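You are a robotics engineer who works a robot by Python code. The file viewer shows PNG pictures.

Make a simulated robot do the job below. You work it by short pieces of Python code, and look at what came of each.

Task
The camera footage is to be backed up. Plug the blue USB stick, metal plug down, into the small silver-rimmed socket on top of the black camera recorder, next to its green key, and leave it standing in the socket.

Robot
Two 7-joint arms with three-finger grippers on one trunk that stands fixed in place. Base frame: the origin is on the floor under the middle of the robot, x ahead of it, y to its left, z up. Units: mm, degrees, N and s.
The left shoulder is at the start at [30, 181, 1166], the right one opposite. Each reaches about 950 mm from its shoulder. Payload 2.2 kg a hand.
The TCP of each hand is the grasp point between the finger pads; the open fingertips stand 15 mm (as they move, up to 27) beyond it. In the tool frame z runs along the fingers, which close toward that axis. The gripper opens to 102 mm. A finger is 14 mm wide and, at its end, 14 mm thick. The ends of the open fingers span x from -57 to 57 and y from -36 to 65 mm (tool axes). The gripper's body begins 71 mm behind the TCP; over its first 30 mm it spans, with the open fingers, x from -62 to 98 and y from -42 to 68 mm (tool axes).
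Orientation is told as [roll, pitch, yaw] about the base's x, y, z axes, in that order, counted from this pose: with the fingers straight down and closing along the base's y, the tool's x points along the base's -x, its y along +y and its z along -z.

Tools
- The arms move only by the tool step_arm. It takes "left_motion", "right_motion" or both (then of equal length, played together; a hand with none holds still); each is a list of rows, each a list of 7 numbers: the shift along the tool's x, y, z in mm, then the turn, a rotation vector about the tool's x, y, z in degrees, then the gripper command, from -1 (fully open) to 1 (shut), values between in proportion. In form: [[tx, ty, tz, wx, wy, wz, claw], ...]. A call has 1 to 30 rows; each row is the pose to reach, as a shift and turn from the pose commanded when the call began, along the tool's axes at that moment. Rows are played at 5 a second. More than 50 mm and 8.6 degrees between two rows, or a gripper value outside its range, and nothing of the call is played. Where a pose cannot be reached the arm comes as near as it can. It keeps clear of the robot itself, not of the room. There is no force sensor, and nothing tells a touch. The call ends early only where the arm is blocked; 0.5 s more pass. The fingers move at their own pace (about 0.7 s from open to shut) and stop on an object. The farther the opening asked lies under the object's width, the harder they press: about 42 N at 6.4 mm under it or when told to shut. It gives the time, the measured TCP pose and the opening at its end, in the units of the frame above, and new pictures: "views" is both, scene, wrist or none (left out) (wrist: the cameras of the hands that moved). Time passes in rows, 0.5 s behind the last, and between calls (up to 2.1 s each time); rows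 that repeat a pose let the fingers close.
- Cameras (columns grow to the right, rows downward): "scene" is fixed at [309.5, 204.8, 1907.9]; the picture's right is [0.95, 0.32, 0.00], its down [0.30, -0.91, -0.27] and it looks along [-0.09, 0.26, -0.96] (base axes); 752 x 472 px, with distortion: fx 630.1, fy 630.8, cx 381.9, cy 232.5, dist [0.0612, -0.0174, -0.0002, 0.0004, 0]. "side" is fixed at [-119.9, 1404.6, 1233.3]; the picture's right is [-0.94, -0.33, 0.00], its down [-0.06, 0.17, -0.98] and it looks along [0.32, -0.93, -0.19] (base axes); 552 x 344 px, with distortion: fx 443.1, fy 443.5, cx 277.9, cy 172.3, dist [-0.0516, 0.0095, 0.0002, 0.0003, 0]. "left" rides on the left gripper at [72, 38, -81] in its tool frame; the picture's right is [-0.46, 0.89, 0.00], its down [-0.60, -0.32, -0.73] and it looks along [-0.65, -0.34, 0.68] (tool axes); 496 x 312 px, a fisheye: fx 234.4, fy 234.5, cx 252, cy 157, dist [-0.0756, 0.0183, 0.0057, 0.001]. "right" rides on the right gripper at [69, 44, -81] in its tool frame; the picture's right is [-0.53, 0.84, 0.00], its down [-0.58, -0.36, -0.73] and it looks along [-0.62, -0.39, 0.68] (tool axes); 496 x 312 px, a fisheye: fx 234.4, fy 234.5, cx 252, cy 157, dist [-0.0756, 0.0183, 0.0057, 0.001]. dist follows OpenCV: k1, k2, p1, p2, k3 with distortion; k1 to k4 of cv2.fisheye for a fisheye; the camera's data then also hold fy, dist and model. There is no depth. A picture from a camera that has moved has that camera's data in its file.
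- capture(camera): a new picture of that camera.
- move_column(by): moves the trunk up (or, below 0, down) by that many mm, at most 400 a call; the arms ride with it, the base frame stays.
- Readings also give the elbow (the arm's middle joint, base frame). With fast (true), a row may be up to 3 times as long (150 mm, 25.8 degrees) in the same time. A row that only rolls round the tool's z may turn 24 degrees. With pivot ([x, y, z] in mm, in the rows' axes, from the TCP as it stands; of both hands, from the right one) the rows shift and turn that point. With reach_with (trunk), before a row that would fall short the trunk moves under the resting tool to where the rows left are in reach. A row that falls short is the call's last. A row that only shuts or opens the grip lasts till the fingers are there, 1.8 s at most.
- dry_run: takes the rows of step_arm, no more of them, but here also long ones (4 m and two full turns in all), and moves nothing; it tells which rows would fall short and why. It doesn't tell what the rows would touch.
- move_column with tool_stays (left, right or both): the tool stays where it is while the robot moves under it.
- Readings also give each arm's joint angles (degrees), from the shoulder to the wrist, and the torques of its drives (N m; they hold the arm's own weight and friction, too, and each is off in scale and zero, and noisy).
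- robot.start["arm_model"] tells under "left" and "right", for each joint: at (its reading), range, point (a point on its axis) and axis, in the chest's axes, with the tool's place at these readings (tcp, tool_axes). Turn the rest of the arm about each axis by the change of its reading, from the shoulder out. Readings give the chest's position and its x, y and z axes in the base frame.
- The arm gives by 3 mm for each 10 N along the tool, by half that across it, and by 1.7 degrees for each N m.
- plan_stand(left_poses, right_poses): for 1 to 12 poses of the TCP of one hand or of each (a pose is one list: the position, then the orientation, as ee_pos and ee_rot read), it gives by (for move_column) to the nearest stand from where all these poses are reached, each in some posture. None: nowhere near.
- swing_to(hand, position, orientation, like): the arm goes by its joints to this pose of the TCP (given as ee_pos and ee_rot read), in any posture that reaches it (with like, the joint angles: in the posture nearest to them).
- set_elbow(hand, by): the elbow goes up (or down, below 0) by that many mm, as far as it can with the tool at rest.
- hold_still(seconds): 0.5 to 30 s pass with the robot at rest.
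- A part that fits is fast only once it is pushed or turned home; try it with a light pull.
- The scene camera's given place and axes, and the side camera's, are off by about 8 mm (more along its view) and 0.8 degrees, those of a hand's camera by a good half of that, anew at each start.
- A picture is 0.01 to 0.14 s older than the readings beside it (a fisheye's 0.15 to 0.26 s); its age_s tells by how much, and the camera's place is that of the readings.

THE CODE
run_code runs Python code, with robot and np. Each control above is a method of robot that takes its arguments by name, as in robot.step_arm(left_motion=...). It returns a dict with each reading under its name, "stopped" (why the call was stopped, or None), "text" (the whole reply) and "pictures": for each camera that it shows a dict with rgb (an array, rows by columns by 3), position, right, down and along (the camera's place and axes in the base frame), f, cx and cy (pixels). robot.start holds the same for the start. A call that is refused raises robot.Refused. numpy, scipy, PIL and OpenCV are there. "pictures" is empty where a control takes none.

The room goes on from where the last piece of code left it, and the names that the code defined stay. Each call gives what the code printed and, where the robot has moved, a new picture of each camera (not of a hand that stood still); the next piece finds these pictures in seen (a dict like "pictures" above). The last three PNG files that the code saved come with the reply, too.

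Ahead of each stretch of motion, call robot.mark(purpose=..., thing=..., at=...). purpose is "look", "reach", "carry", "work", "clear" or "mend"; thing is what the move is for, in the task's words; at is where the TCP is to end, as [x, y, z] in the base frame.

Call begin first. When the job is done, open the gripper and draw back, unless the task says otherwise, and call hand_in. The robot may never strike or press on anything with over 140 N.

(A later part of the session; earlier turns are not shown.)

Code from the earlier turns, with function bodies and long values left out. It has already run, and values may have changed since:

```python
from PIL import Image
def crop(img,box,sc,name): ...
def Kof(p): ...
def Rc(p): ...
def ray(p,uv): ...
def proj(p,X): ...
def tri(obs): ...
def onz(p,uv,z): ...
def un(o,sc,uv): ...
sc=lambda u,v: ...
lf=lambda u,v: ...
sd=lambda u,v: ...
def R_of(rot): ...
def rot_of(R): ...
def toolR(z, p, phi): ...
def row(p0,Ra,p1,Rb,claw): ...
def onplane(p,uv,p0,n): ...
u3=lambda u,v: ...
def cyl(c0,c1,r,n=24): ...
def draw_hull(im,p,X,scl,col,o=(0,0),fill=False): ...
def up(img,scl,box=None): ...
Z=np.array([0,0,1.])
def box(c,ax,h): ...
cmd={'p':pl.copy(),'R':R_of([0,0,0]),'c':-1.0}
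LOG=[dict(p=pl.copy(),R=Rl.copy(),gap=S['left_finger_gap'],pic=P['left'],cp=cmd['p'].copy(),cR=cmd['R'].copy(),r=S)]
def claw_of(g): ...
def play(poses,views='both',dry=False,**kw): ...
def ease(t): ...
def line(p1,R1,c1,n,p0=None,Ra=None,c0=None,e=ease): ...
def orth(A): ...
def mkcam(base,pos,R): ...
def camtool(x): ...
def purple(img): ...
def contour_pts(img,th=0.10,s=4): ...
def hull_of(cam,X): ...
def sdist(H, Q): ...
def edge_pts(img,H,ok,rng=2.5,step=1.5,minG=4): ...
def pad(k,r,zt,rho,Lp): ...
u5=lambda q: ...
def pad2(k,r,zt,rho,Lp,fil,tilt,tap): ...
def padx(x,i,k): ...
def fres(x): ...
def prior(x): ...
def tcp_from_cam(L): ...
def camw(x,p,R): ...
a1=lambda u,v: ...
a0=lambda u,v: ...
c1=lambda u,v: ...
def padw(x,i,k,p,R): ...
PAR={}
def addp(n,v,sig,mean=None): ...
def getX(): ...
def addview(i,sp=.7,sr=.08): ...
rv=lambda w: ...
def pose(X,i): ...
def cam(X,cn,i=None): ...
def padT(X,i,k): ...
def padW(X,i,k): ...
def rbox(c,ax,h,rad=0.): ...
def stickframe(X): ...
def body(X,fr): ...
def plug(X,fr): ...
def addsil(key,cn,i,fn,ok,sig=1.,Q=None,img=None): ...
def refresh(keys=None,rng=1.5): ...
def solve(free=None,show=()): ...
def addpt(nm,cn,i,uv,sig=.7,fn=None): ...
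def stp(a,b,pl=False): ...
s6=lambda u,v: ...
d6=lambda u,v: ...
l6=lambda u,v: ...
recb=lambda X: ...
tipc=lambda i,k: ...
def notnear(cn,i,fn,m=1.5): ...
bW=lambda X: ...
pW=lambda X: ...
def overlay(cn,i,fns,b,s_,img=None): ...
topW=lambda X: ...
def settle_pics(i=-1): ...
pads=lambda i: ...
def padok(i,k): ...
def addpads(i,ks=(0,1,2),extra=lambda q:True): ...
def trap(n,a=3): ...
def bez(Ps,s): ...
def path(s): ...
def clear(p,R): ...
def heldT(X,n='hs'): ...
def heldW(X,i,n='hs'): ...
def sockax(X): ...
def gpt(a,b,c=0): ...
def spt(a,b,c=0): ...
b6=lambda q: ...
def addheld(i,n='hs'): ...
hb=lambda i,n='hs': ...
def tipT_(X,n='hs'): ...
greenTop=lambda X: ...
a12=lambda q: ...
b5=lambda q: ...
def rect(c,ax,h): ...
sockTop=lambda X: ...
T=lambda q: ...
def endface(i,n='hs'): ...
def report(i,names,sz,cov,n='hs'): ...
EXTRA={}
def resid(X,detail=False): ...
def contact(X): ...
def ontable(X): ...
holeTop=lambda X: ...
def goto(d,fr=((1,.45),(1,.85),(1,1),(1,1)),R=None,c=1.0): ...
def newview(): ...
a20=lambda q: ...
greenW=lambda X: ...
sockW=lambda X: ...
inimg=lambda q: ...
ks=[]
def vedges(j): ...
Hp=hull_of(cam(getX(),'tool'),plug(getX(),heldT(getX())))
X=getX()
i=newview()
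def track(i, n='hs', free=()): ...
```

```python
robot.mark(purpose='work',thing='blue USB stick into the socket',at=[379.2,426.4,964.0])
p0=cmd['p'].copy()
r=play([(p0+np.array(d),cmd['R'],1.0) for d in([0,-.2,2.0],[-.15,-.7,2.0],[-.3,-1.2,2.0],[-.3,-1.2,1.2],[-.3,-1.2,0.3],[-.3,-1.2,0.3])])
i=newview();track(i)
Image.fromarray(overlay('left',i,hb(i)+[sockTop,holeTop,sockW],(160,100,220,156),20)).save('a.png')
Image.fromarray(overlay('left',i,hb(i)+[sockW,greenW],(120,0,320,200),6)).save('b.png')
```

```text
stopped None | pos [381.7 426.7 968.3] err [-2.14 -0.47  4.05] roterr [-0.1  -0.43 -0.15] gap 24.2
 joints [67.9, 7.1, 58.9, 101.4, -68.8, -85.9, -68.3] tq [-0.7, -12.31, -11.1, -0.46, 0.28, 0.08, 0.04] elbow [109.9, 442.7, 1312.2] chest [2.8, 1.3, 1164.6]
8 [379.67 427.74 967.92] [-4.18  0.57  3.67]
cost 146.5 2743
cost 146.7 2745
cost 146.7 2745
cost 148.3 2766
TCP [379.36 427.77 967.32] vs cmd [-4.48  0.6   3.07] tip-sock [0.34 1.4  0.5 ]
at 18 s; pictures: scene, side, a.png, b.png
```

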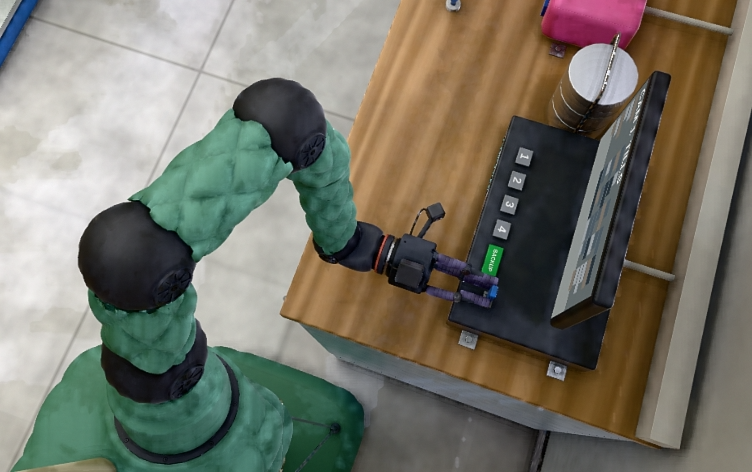

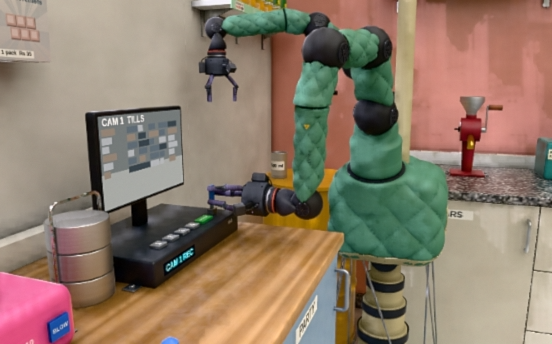

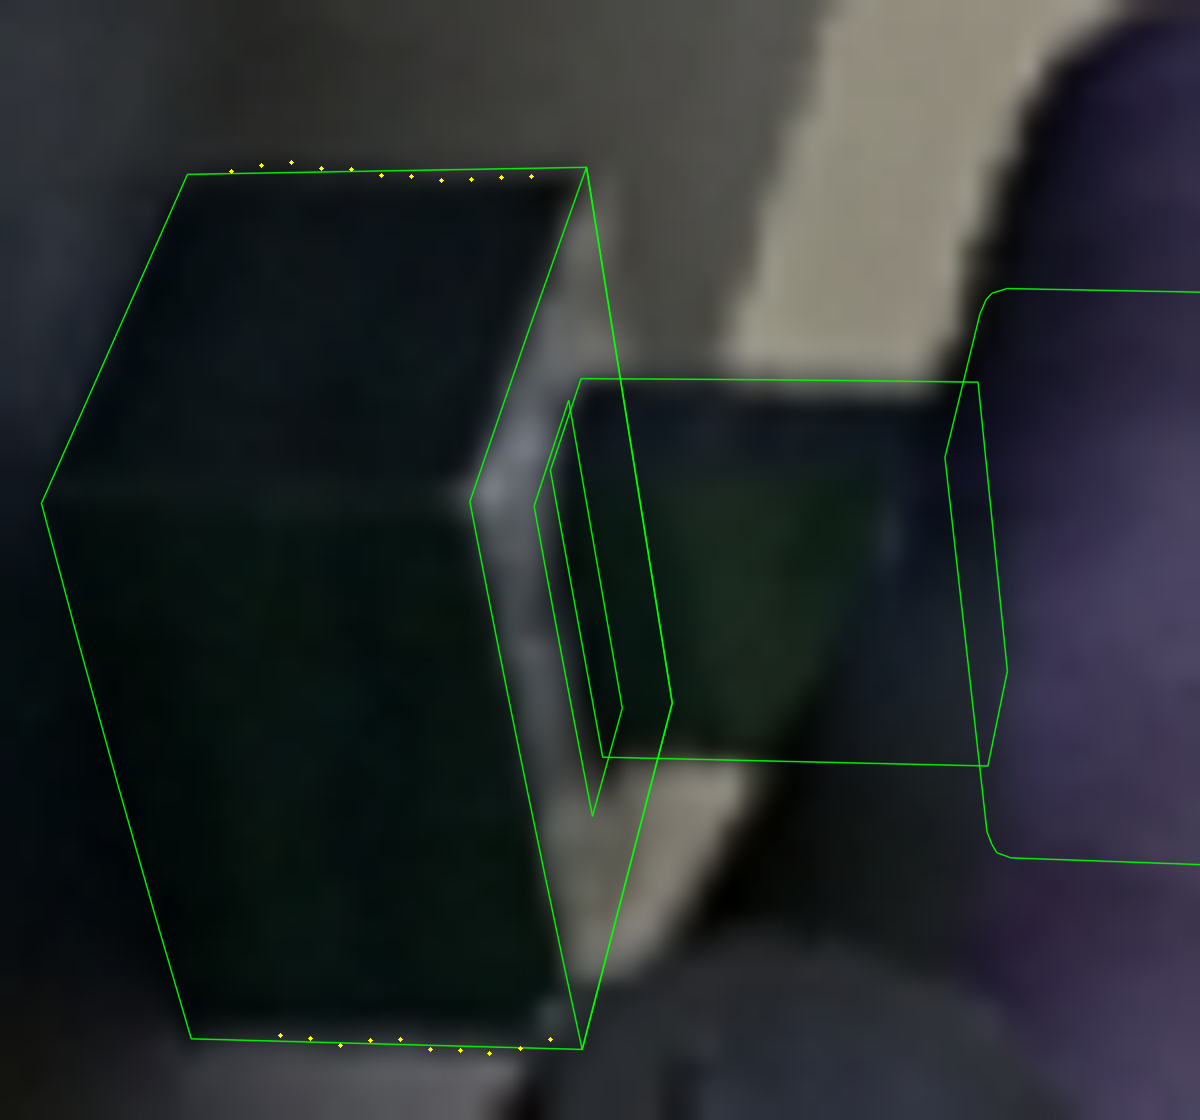

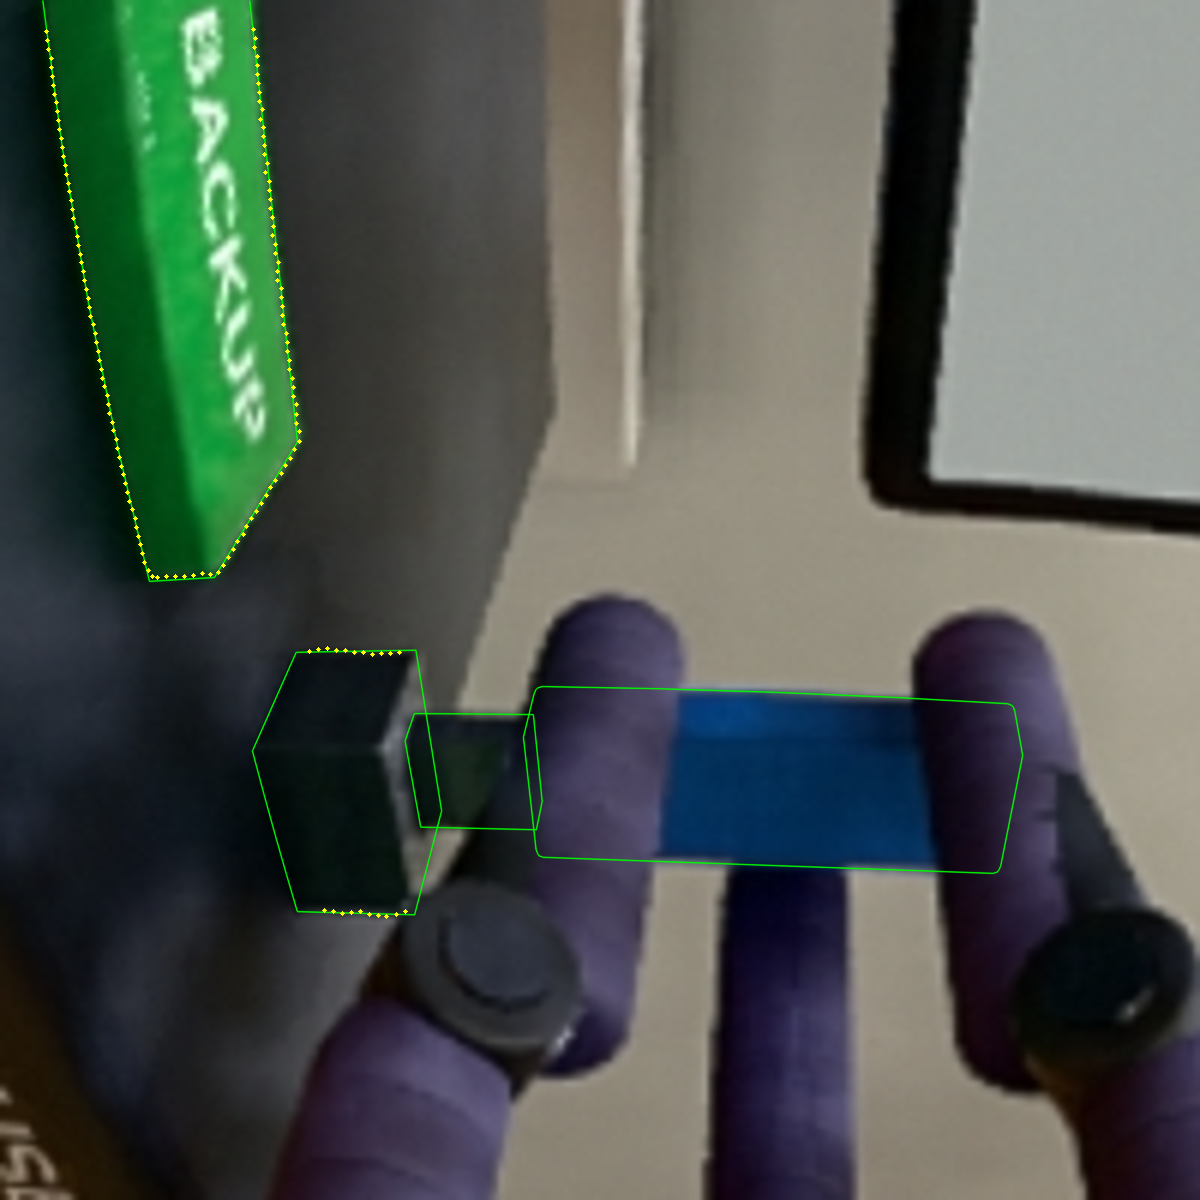

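```python
def tipz(X,i): c,ax=heldW(X,i);return c+ax[0]*(X['dim'][0]/2+X['dim'][3])-X['sock']
ks=[]
for j in(7,8):
    addsil(('end',j),'scene',j,endface(j),T,.8);ks.append(('end',j))
    addsil(('rim','left',j),'left',j,sockTop,lambda q:sdist(Hp,q[None])[0]>1.5 and q[1]<143,1.);ks.append(('rim','left',j))
refresh(ks,1.3)
o=solve();report(6,*o);report(7,*o);report(8,*o)
EXTRA['rest']=lambda X:[(tipz(X,8)[2]-.05)/.2]
o=solve(show=('hs','dim','sk','d8'));report(6,*o);report(7,*o);report(8,*o)
Image.fromarray(np.hstack([overlay('scene',j,[endface(j),sockTop],(476,280,506,312),18) for j in(6,7,8)])).save('a.png')
g=lambda j:np.clip((LOG[j]['pic']['rgb']/255.)**.55*300,0,255)
Image.fromarray(np.hstack([up(g(j),14,(168,102,208,154)) for j in(6,7,8)])).save('b.png')
```

```text
cost 170.3 3002
tip-sock, lean x,y, yaw: [ 0.48 -0.44  2.05 -0.17 -0.08  0.4 ] +- [0.41 0.35 0.2  0.31 0.27 0.85]
tip-sock, lean x,y, yaw: [0.54 1.07 0.38 0.26 0.06 0.32] +- [0.42 0.36 0.21 0.31 0.27 0.85]
tip-sock, lean x,y, yaw: [0.51 1.24 0.38 0.35 0.05 0.31] +- [0.41 0.36 0.21 0.31 0.27 0.85]
dim [48.68 16.75  8.6  12.61 11.84  4.44] +- [0.34 0.19 0.22 0.33 0.31 0.36]
hs [ 2.13  5.25 26.1  -0.83 -0.04 -0.  ] +- [0.3  0.23 0.47 0.82 0.29 0.26]
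sk [22.67 16.3  13.53  0.22] +- [0.19 0.19 0.37 0.23]
d8 [-0.08 -0.15 -0.48  0.03 -0.    0.  ] +- [0.36 0.34 0.31 0.07 0.08 0.08]
cost 171.1 3003
tip-sock, lean x,y, yaw: [ 0.57 -0.5   1.96 -0.11 -0.12  0.42] +- [0.4  0.34 0.18 0.3  0.27 0.85]
tip-sock, lean x,y, yaw: [0.64 0.99 0.29 0.31 0.03 0.33] +- [0.4  0.35 0.19 0.3  0.27 0.85]
tip-sock, lean x,y, yaw: [0.67 1.11 0.24 0.41 0.02 0.32] +- [0.38 0.33 0.15 0.3  0.27 0.85]
at 18 s; pictures: a.png, b.png
```

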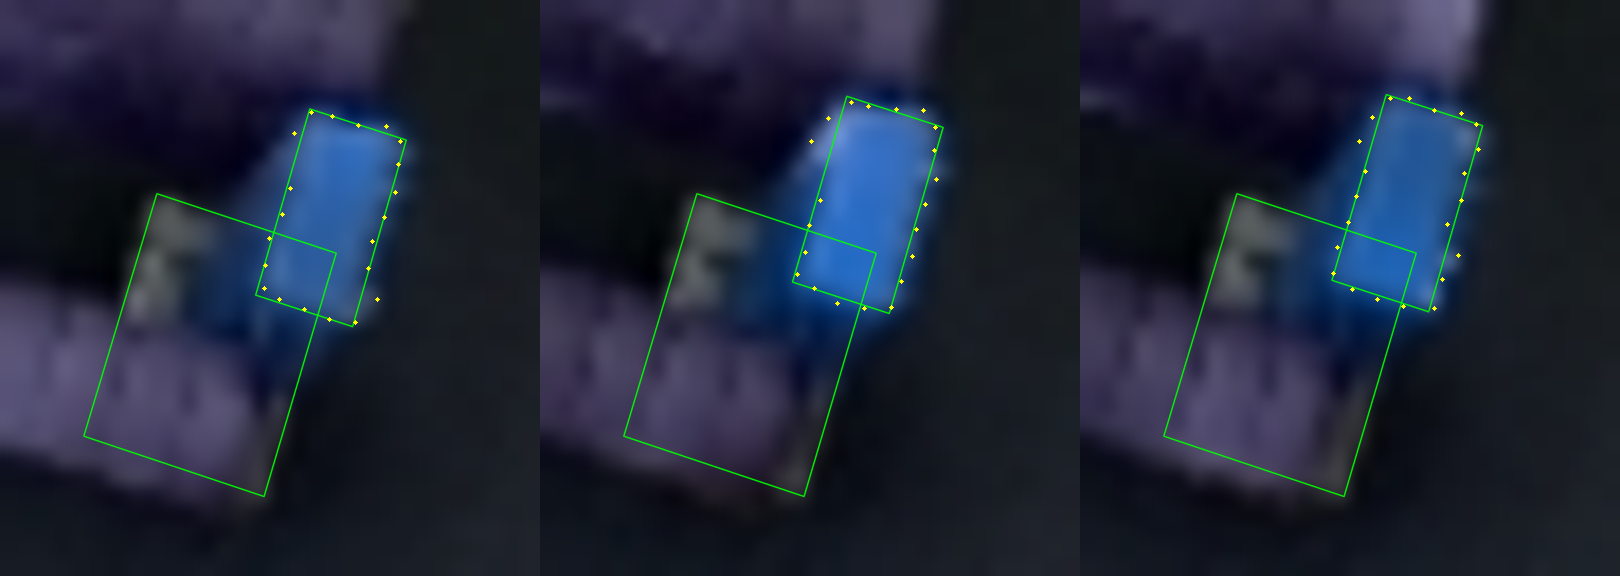

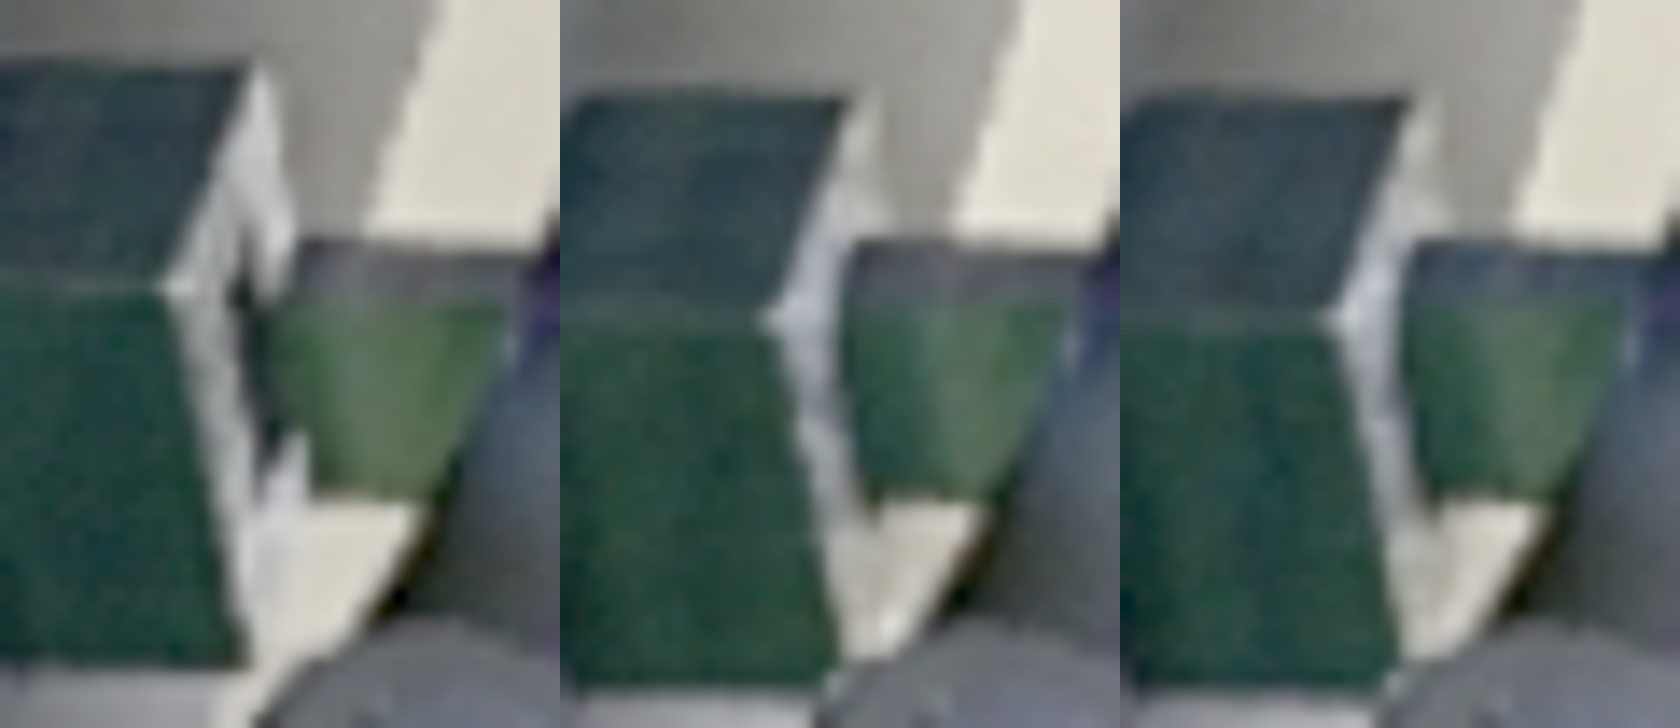

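```python
robot.mark(purpose='work',thing='blue USB stick into the socket',at=[379.0,426.5,965.0])
p0=cmd['p'].copy()
r=play([(p0+np.array(d),cmd['R'],1.0) for d in([-.3,-.2,1.5],[-.6,-.55,1.5],[-.9,-.95,1.5],[-1.2,-1.3,1.5],[-1.2,-1.3,1.5])])
i=newview();track(i)
Image.fromarray(overlay('left',i,hb(i)+[sockTop,holeTop,sockW],(160,100,220,156),20)).save('a.png')
Image.fromarray(np.hstack([up(g(j),14,(168,102,218,154)) for j in(i-1,i)])).save('b.png')
```

```text
stopped None | pos [380.8 425.8 969.3] err [-1.84 -0.07  3.55] roterr [ 0.2  -0.43  0.05] gap 24.2
 joints [67.9, 6.8, 59.2, 101.7, -68.5, -86.0, -68.9] tq [-2.11, -12.76, -9.43, 1.79, -0.31, -0.34, 0.06] elbow [109.9, 440.3, 1312.9] chest [3.1, 1.8, 1164.6]
9 [379.97 427.03 967.77] [-2.67  1.16  2.03]
cost 159.7 2995
cost 155.8 3003
cost 155.8 3003
cost 159.1 3023
TCP [378.63 426.93 967.6 ] vs cmd [-4.01  1.05  1.85] tip-sock [-0.27  0.67  0.38]
at 20 s; pictures: scene, side, a.png, b.png
```

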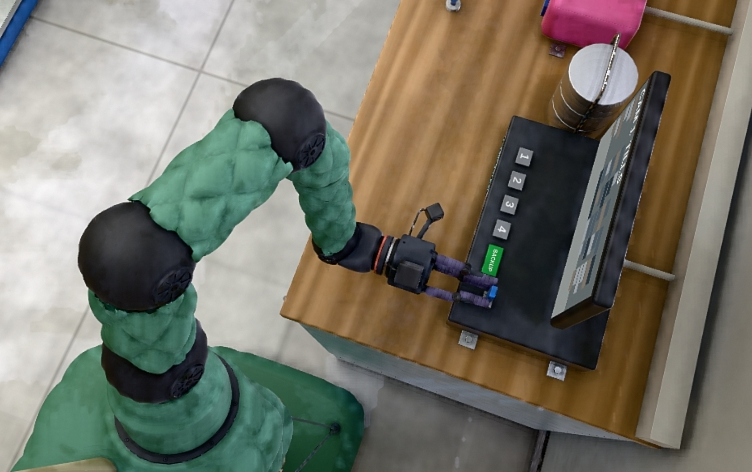

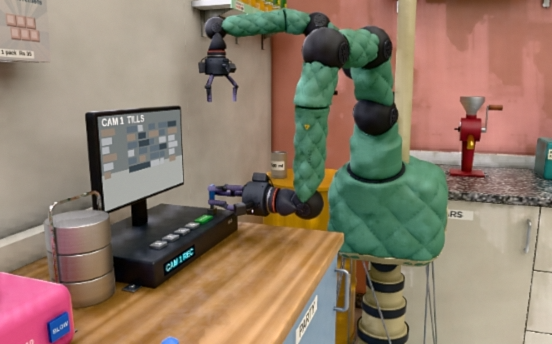

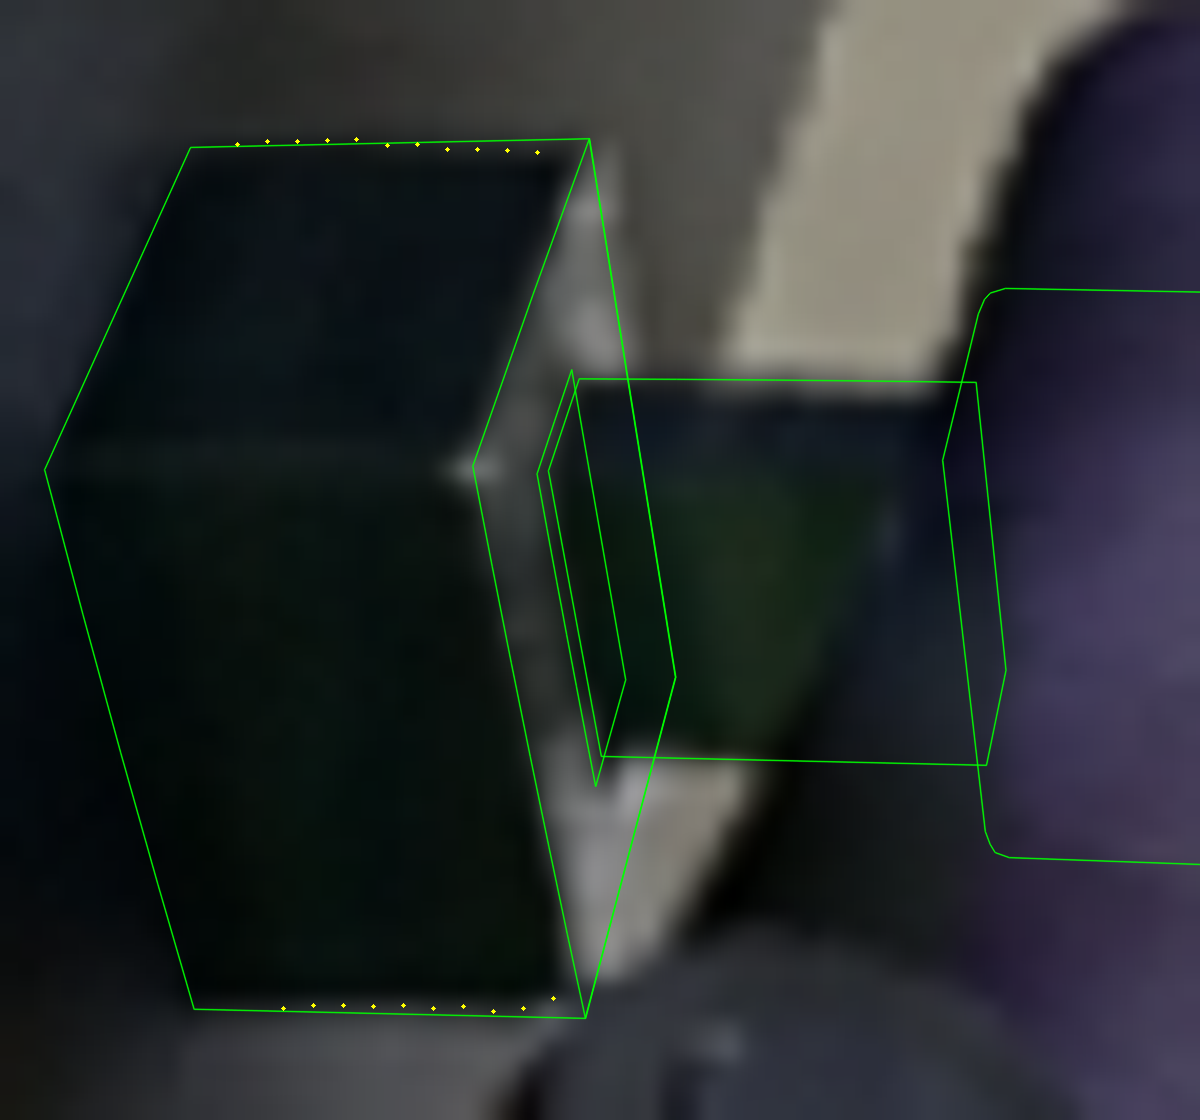

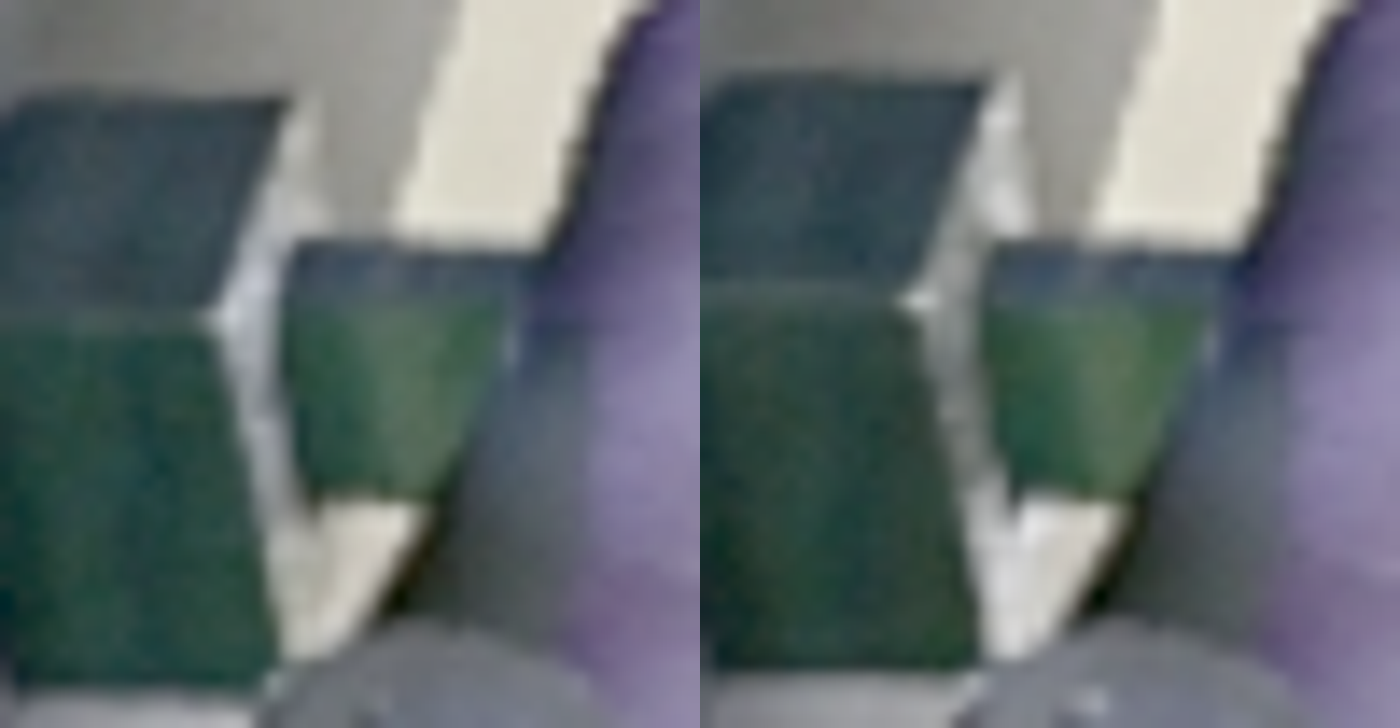

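```python
def refine(j,rest=True):
    addsil(('end',j),'scene',j,endface(j),T,.8)
    addsil(('rim','left',j),'left',j,sockTop,lambda q:sdist(Hp,q[None])[0]>1.5 and q[1]<143,1.)
    refresh([('end',j),('rim','left',j),('grW',j),('skW',j)],1.3)
    o=solve(['d%d'%j]);report(j,*o)
refine(9)
EXTRA['rest']=lambda X:[(tipz(X,8)[2]-.05)/.25,(tipz(X,9)[2]-tipz(X,8)[2])/.15]
o=solve(['d7','d8','d9','hs','sock','green','gk','sk']);report(8,*o);report(9,*o)
Image.fromarray(np.hstack([overlay('scene',j,[endface(j),sockTop],(476,280,506,312),18) for j in(8,9)])).save('a.png')
```

```text
cost 161.5 3079
tip-sock, lean x,y, yaw: [-0.18  0.6   0.32  0.39  0.2   0.58] +- [0.23 0.19 0.12 0.08 0.07 0.07]
cost 162.5 3111
tip-sock, lean x,y, yaw: [0.68 1.1  0.26 0.43 0.01 0.28] +- [0.35 0.3  0.15 0.27 0.25 0.78]
tip-sock, lean x,y, yaw: [-0.12  0.54  0.3   0.42  0.2   0.54] +- [0.36 0.31 0.16 0.27 0.25 0.78]
at 20 s; pictures: a.png
```

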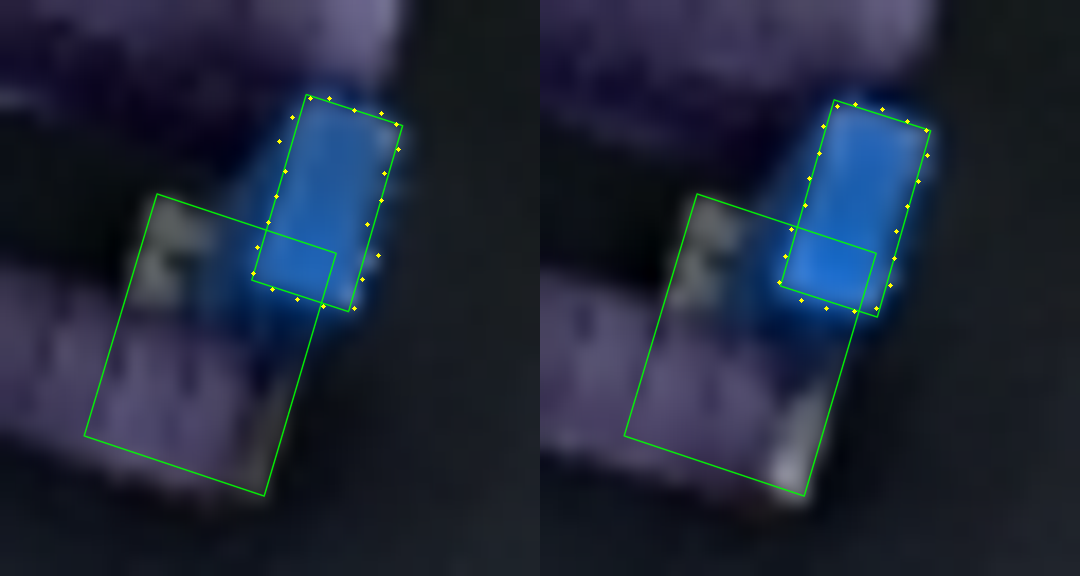

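```python
robot.mark(purpose='work',thing='blue USB stick into the socket',at=[378.9,426.3,965.0])
p0=cmd['p'].copy()
r=play([(p0+np.array(d),cmd['R'],1.0) for d in([.25,-.35,0],[.4,-.7,0],[.4,-1.05,0],[.4,-1.05,-.3])])
i=newview();track(i);refine(i)
Image.fromarray(overlay('left',i,hb(i)+[sockTop,holeTop,sockW],(160,100,220,156),20)).save('a.png')
Image.fromarray(np.hstack([up(g(j),14,(168,102,218,154)) for j in(i-1,i)])).save('b.png')
```

```text
stopped None | pos [381.9 424.3 967. ] err [-1.14 -0.52  1.55] roterr [ 0.2  -0.09  0.05] gap 24.2
 joints [67.7, 6.5, 59.2, 102.1, -68.1, -85.6, -69.0] tq [-2.22, -13.34, -10.35, 1.03, -0.6, -1.28, 0.09] elbow [107.2, 439.2, 1316.4] chest [3.1, 2.1, 1164.5]
10 [379.22 424.85 966.41] [-3.83  0.02  0.96]
cost 161.2 3206
cost 161.2 3207
cost 161.2 3207
cost 162.1 3228
TCP [379.01 425.23 966.77] vs cmd [-4.03  0.41  1.32] tip-sock [-0.14 -0.87 -0.64]
cost 163.9 3288
tip-sock, lean x,y, yaw: [-0.24 -0.81 -0.6   0.02  0.32  0.72] +- [0.23 0.19 0.12 0.08 0.07 0.07]
at 21 s; pictures: scene, side, a.png, b.png
```

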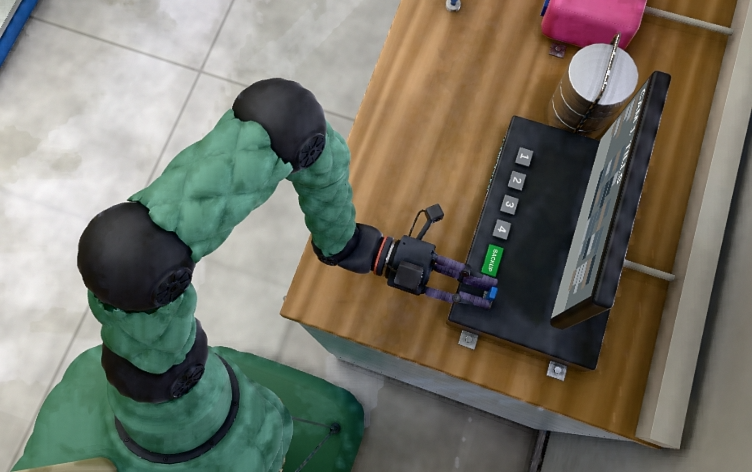

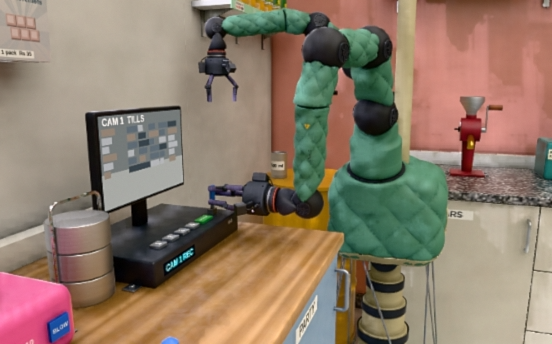

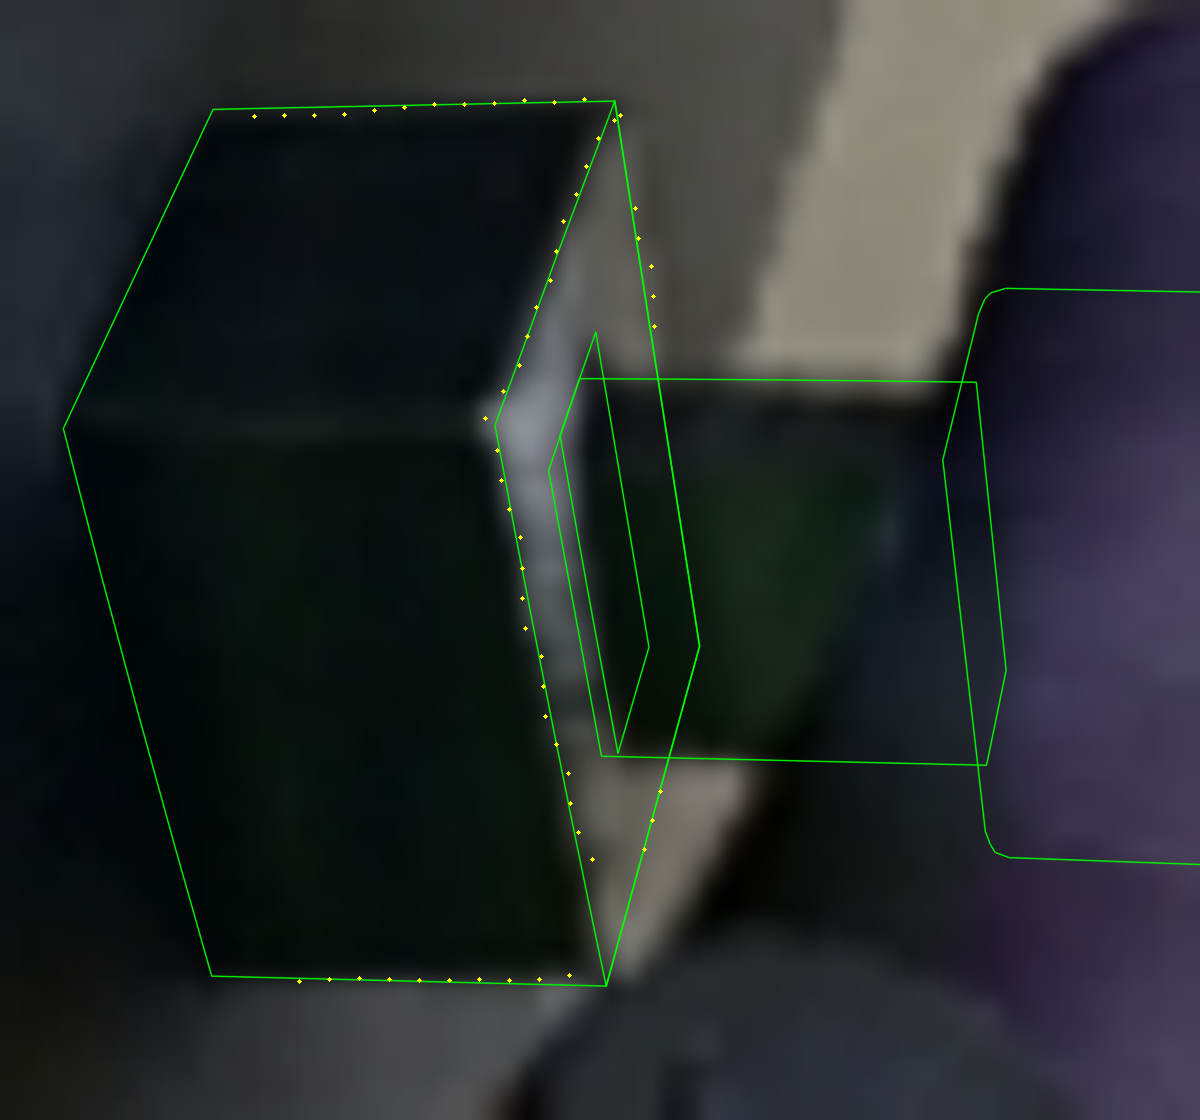

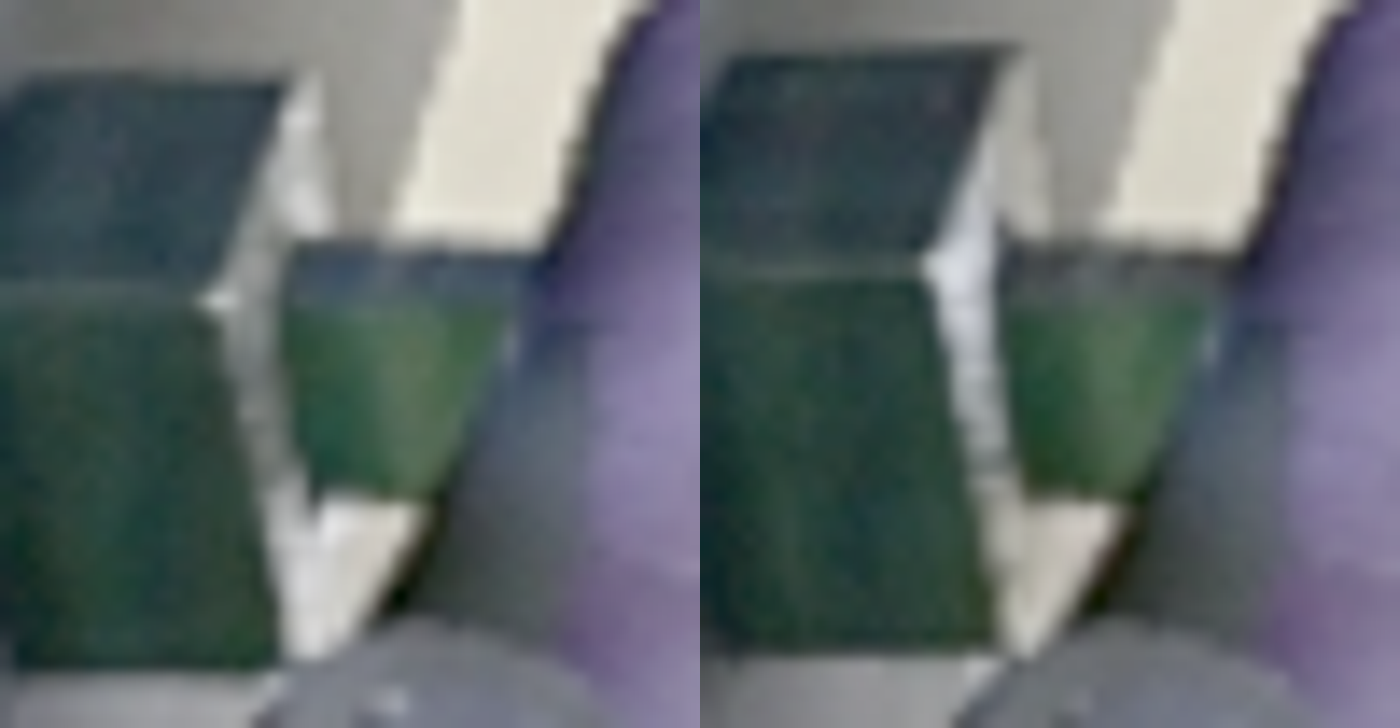

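```python
robot.mark(purpose='work',thing='blue USB stick into the socket',at=[379.0,425.8,960.0])
r=goto([.1,.3,-6.5],fr=((0,.2),(.3,.5),(.7,.8),(1,1),(1,1)))
i=newview();track(i);refine(i)
Image.fromarray(overlay('left',i,hb(i)+[sockTop,sockW],(165,100,225,156),20)).save('a.png')
Image.fromarray(overlay('left',i,hb(i)+[sockW,greenW],(120,0,320,200),6)).save('b.png')
```

```text
stopped None | pos [381.9 423.8 961.3] err [-1.24 -1.32  2.35] roterr [ 0.2  -0.17  0.1 ] gap 24.2
 joints [67.9, 7.6, 59.5, 101.1, -68.2, -85.9, -69.4] tq [-3.27, -13.36, -10.41, 0.93, -0.47, -1.07, 0.06] elbow [106.2, 442.8, 1305.7] chest [3.1, 2.1, 1164.6]
11 [380.04 424.77 959.61] [-3.11 -0.35  0.66]
cost 169.2 3414
cost 169.5 3416
cost 169.4 3416
cost 171.0 3434
TCP [379.5  425.01 961.37] vs cmd [-3.65 -0.11  2.43] tip-sock [ 0.35 -1.21 -6.02]
cost 175.9 3471
tip-sock, lean x,y, yaw: [ 0.08 -1.01 -5.89  0.04  0.2   0.63] +- [0.24 0.19 0.12 0.08 0.07 0.08]
at 22 s; pictures: scene, left, side, a.png, b.png
```

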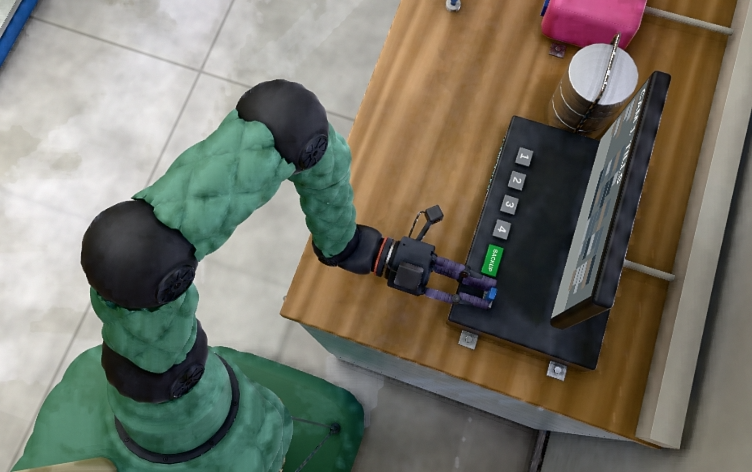

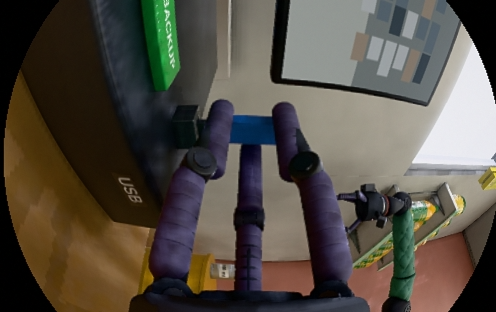

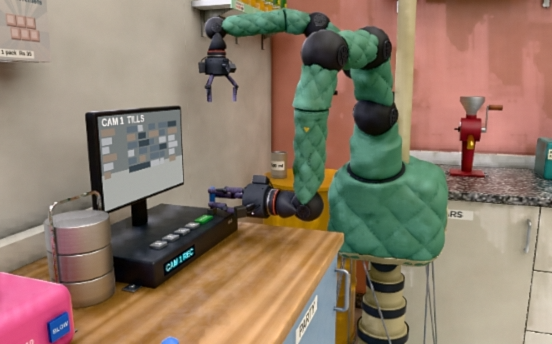

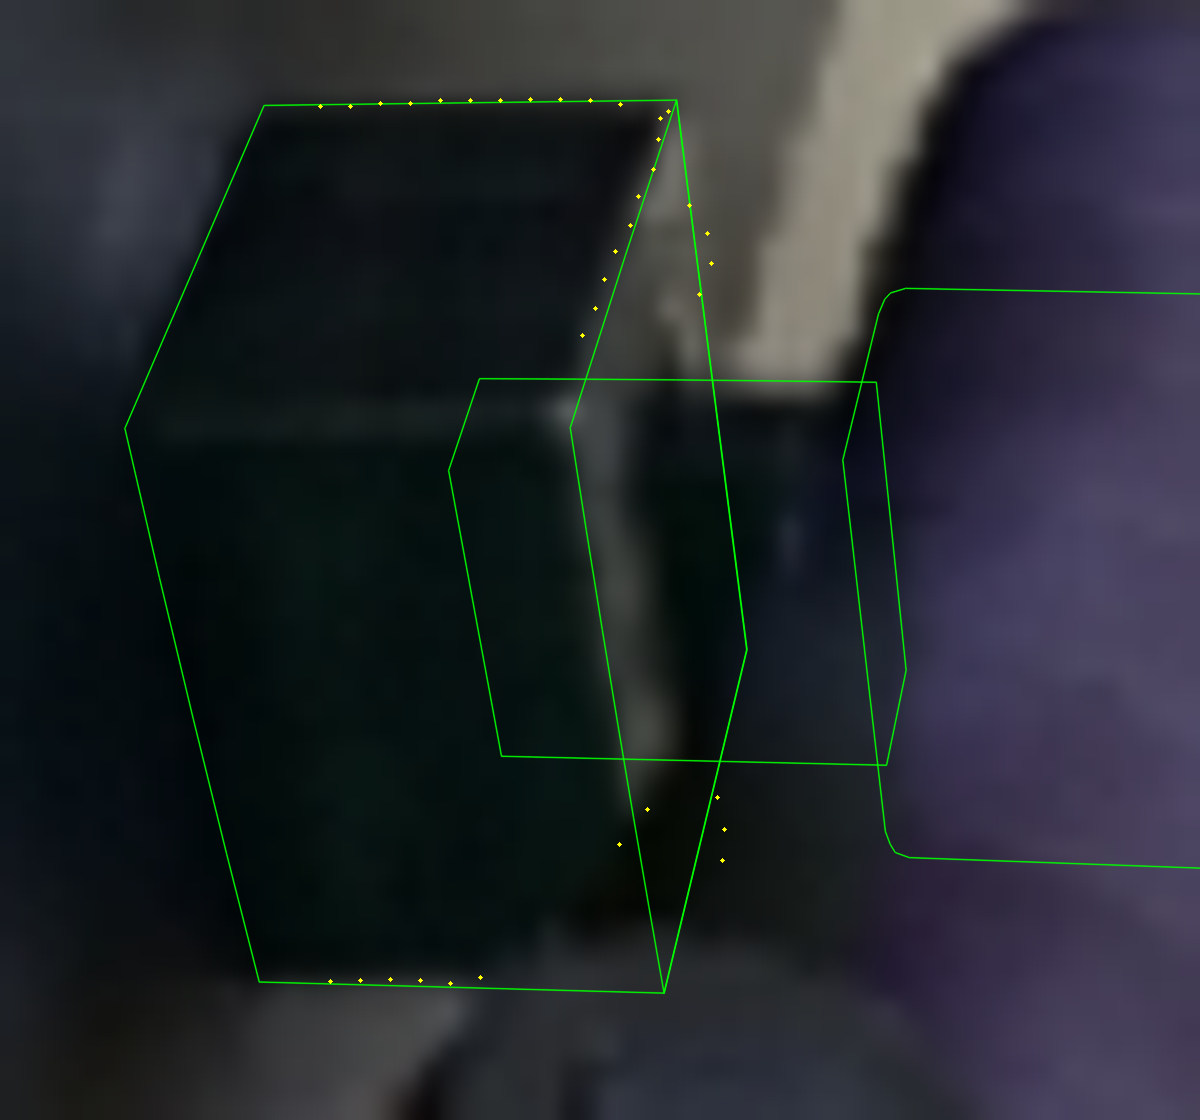

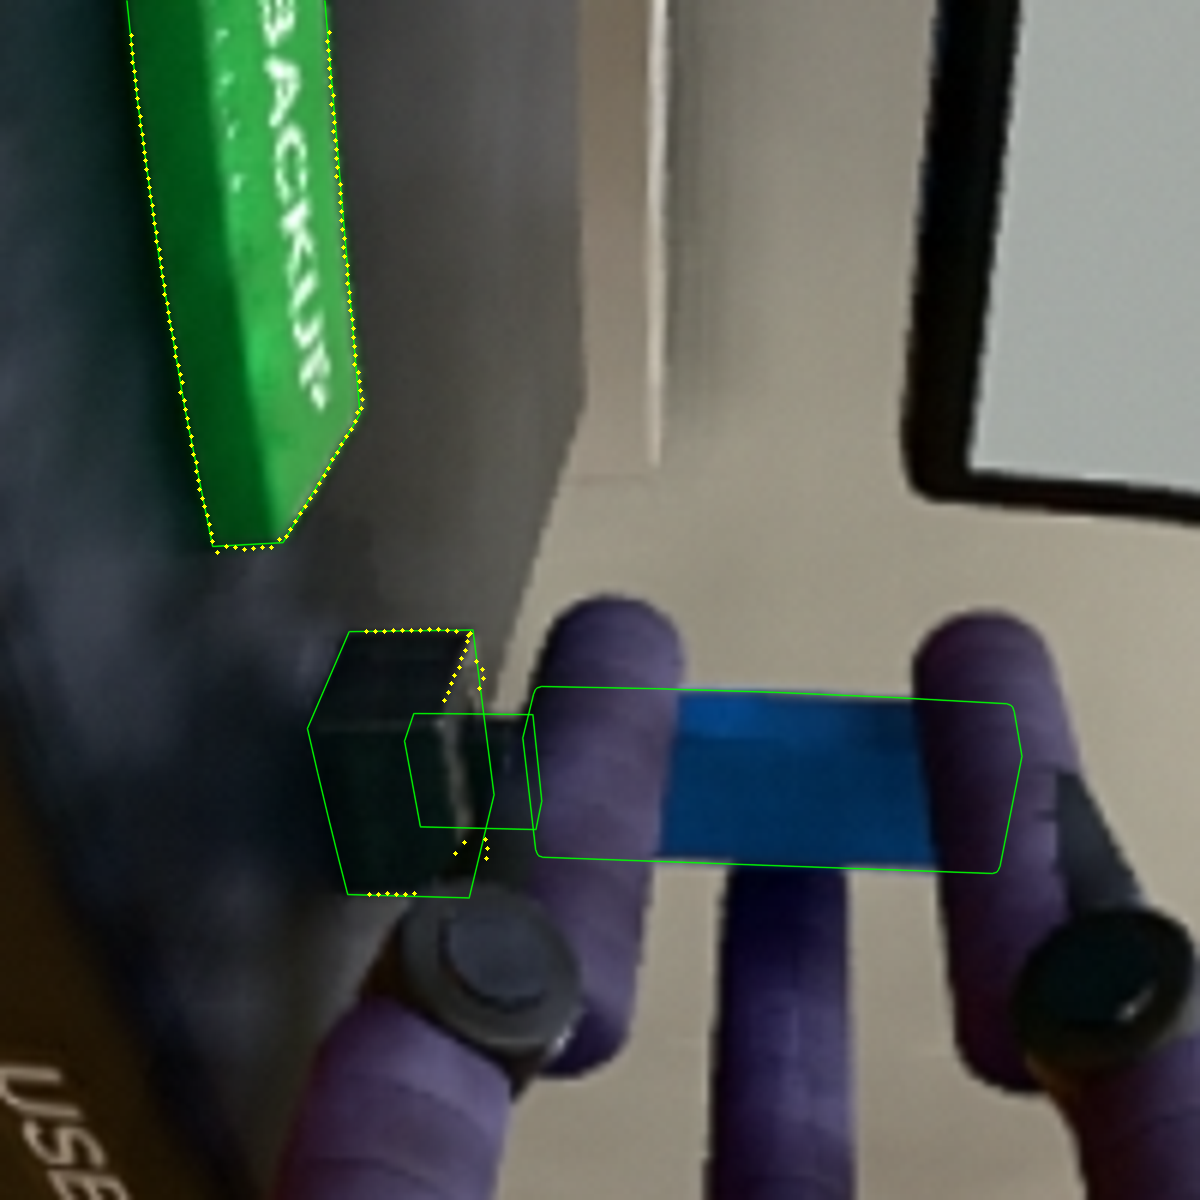

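```python
robot.mark(purpose='work',thing='blue USB stick into the socket',at=[379.2,425.8,955.0])
r=goto([0,.5,-12.0],fr=((.5,.2),(1,.45),(1,.7),(1,.9),(1,1),(1,1)))
i=newview()
def track2(i,n='hs'):
    PAR['d%d'%i][0][:3]=pose(getX(),i-1)[0]+(LOG[i]['pe']-LOG[i-1]['pe'])*.5+(LOG[i]['p']-LOG[i-1]['p'])*.5-LOG[i]['pe']
    addsil(('grW',i),'left',i,greenW,inimg,1.2)
    for rng in(4,2.5,1.3): refresh([('grW',i)],rng);solve(['d%d'%i])
    ve=vedges(i);addsil(('skW',i),'left',i,sockW,lambda q:ve(q) and q[1]<120,.8);refresh([('skW',i),('grW',i)],1.5);solve(['d%d'%i])
    X=getX();print('TCP',pose(X,i)[0],'vs cmd',pose(X,i)[0]-LOG[i]['cp'],'tip-sock',tipz(X,i))
track2(i)
Image.fromarray(np.hstack([up(g(j),12,(168,95,238,160)) for j in(i-1,i)])).save('a.png')
Image.fromarray(overlay('left',i,hb(i)+[sockW,greenW],(120,0,320,200),6)).save('b.png')
Image.fromarray(overlay('side',i,hb(i)+[sockTop],(195,175,245,225),18)).save('c.png')
```

```text
stopped None | pos [380.8 423.9 956.3] err [-2.34 -1.72  9.35] roterr [-0.01 -1.39 -0.1 ] gap 24.2
 joints [68.2, 9.7, 59.8, 99.1, -69.0, -87.2, -69.4] tq [-0.39, -7.28, -5.96, 0.11, 0.76, 3.01, -0.03] elbow [112.6, 446.3, 1297.4] chest [2.7, -0.9, 1165.3]
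12 [378.36 425.3  955.28] [-4.79 -0.32  8.33]
cost 266.3 3593
cost 172.8 3593
cost 172.9 3597
cost 174.6 3609
TCP [378.62 425.39 955.8 ] vs cmd [-4.52 -0.23  8.85] tip-sock [  0.34  -1.05 -10.97]
at 23 s; pictures: scene, left, side, a.png, b.png, c.png
```

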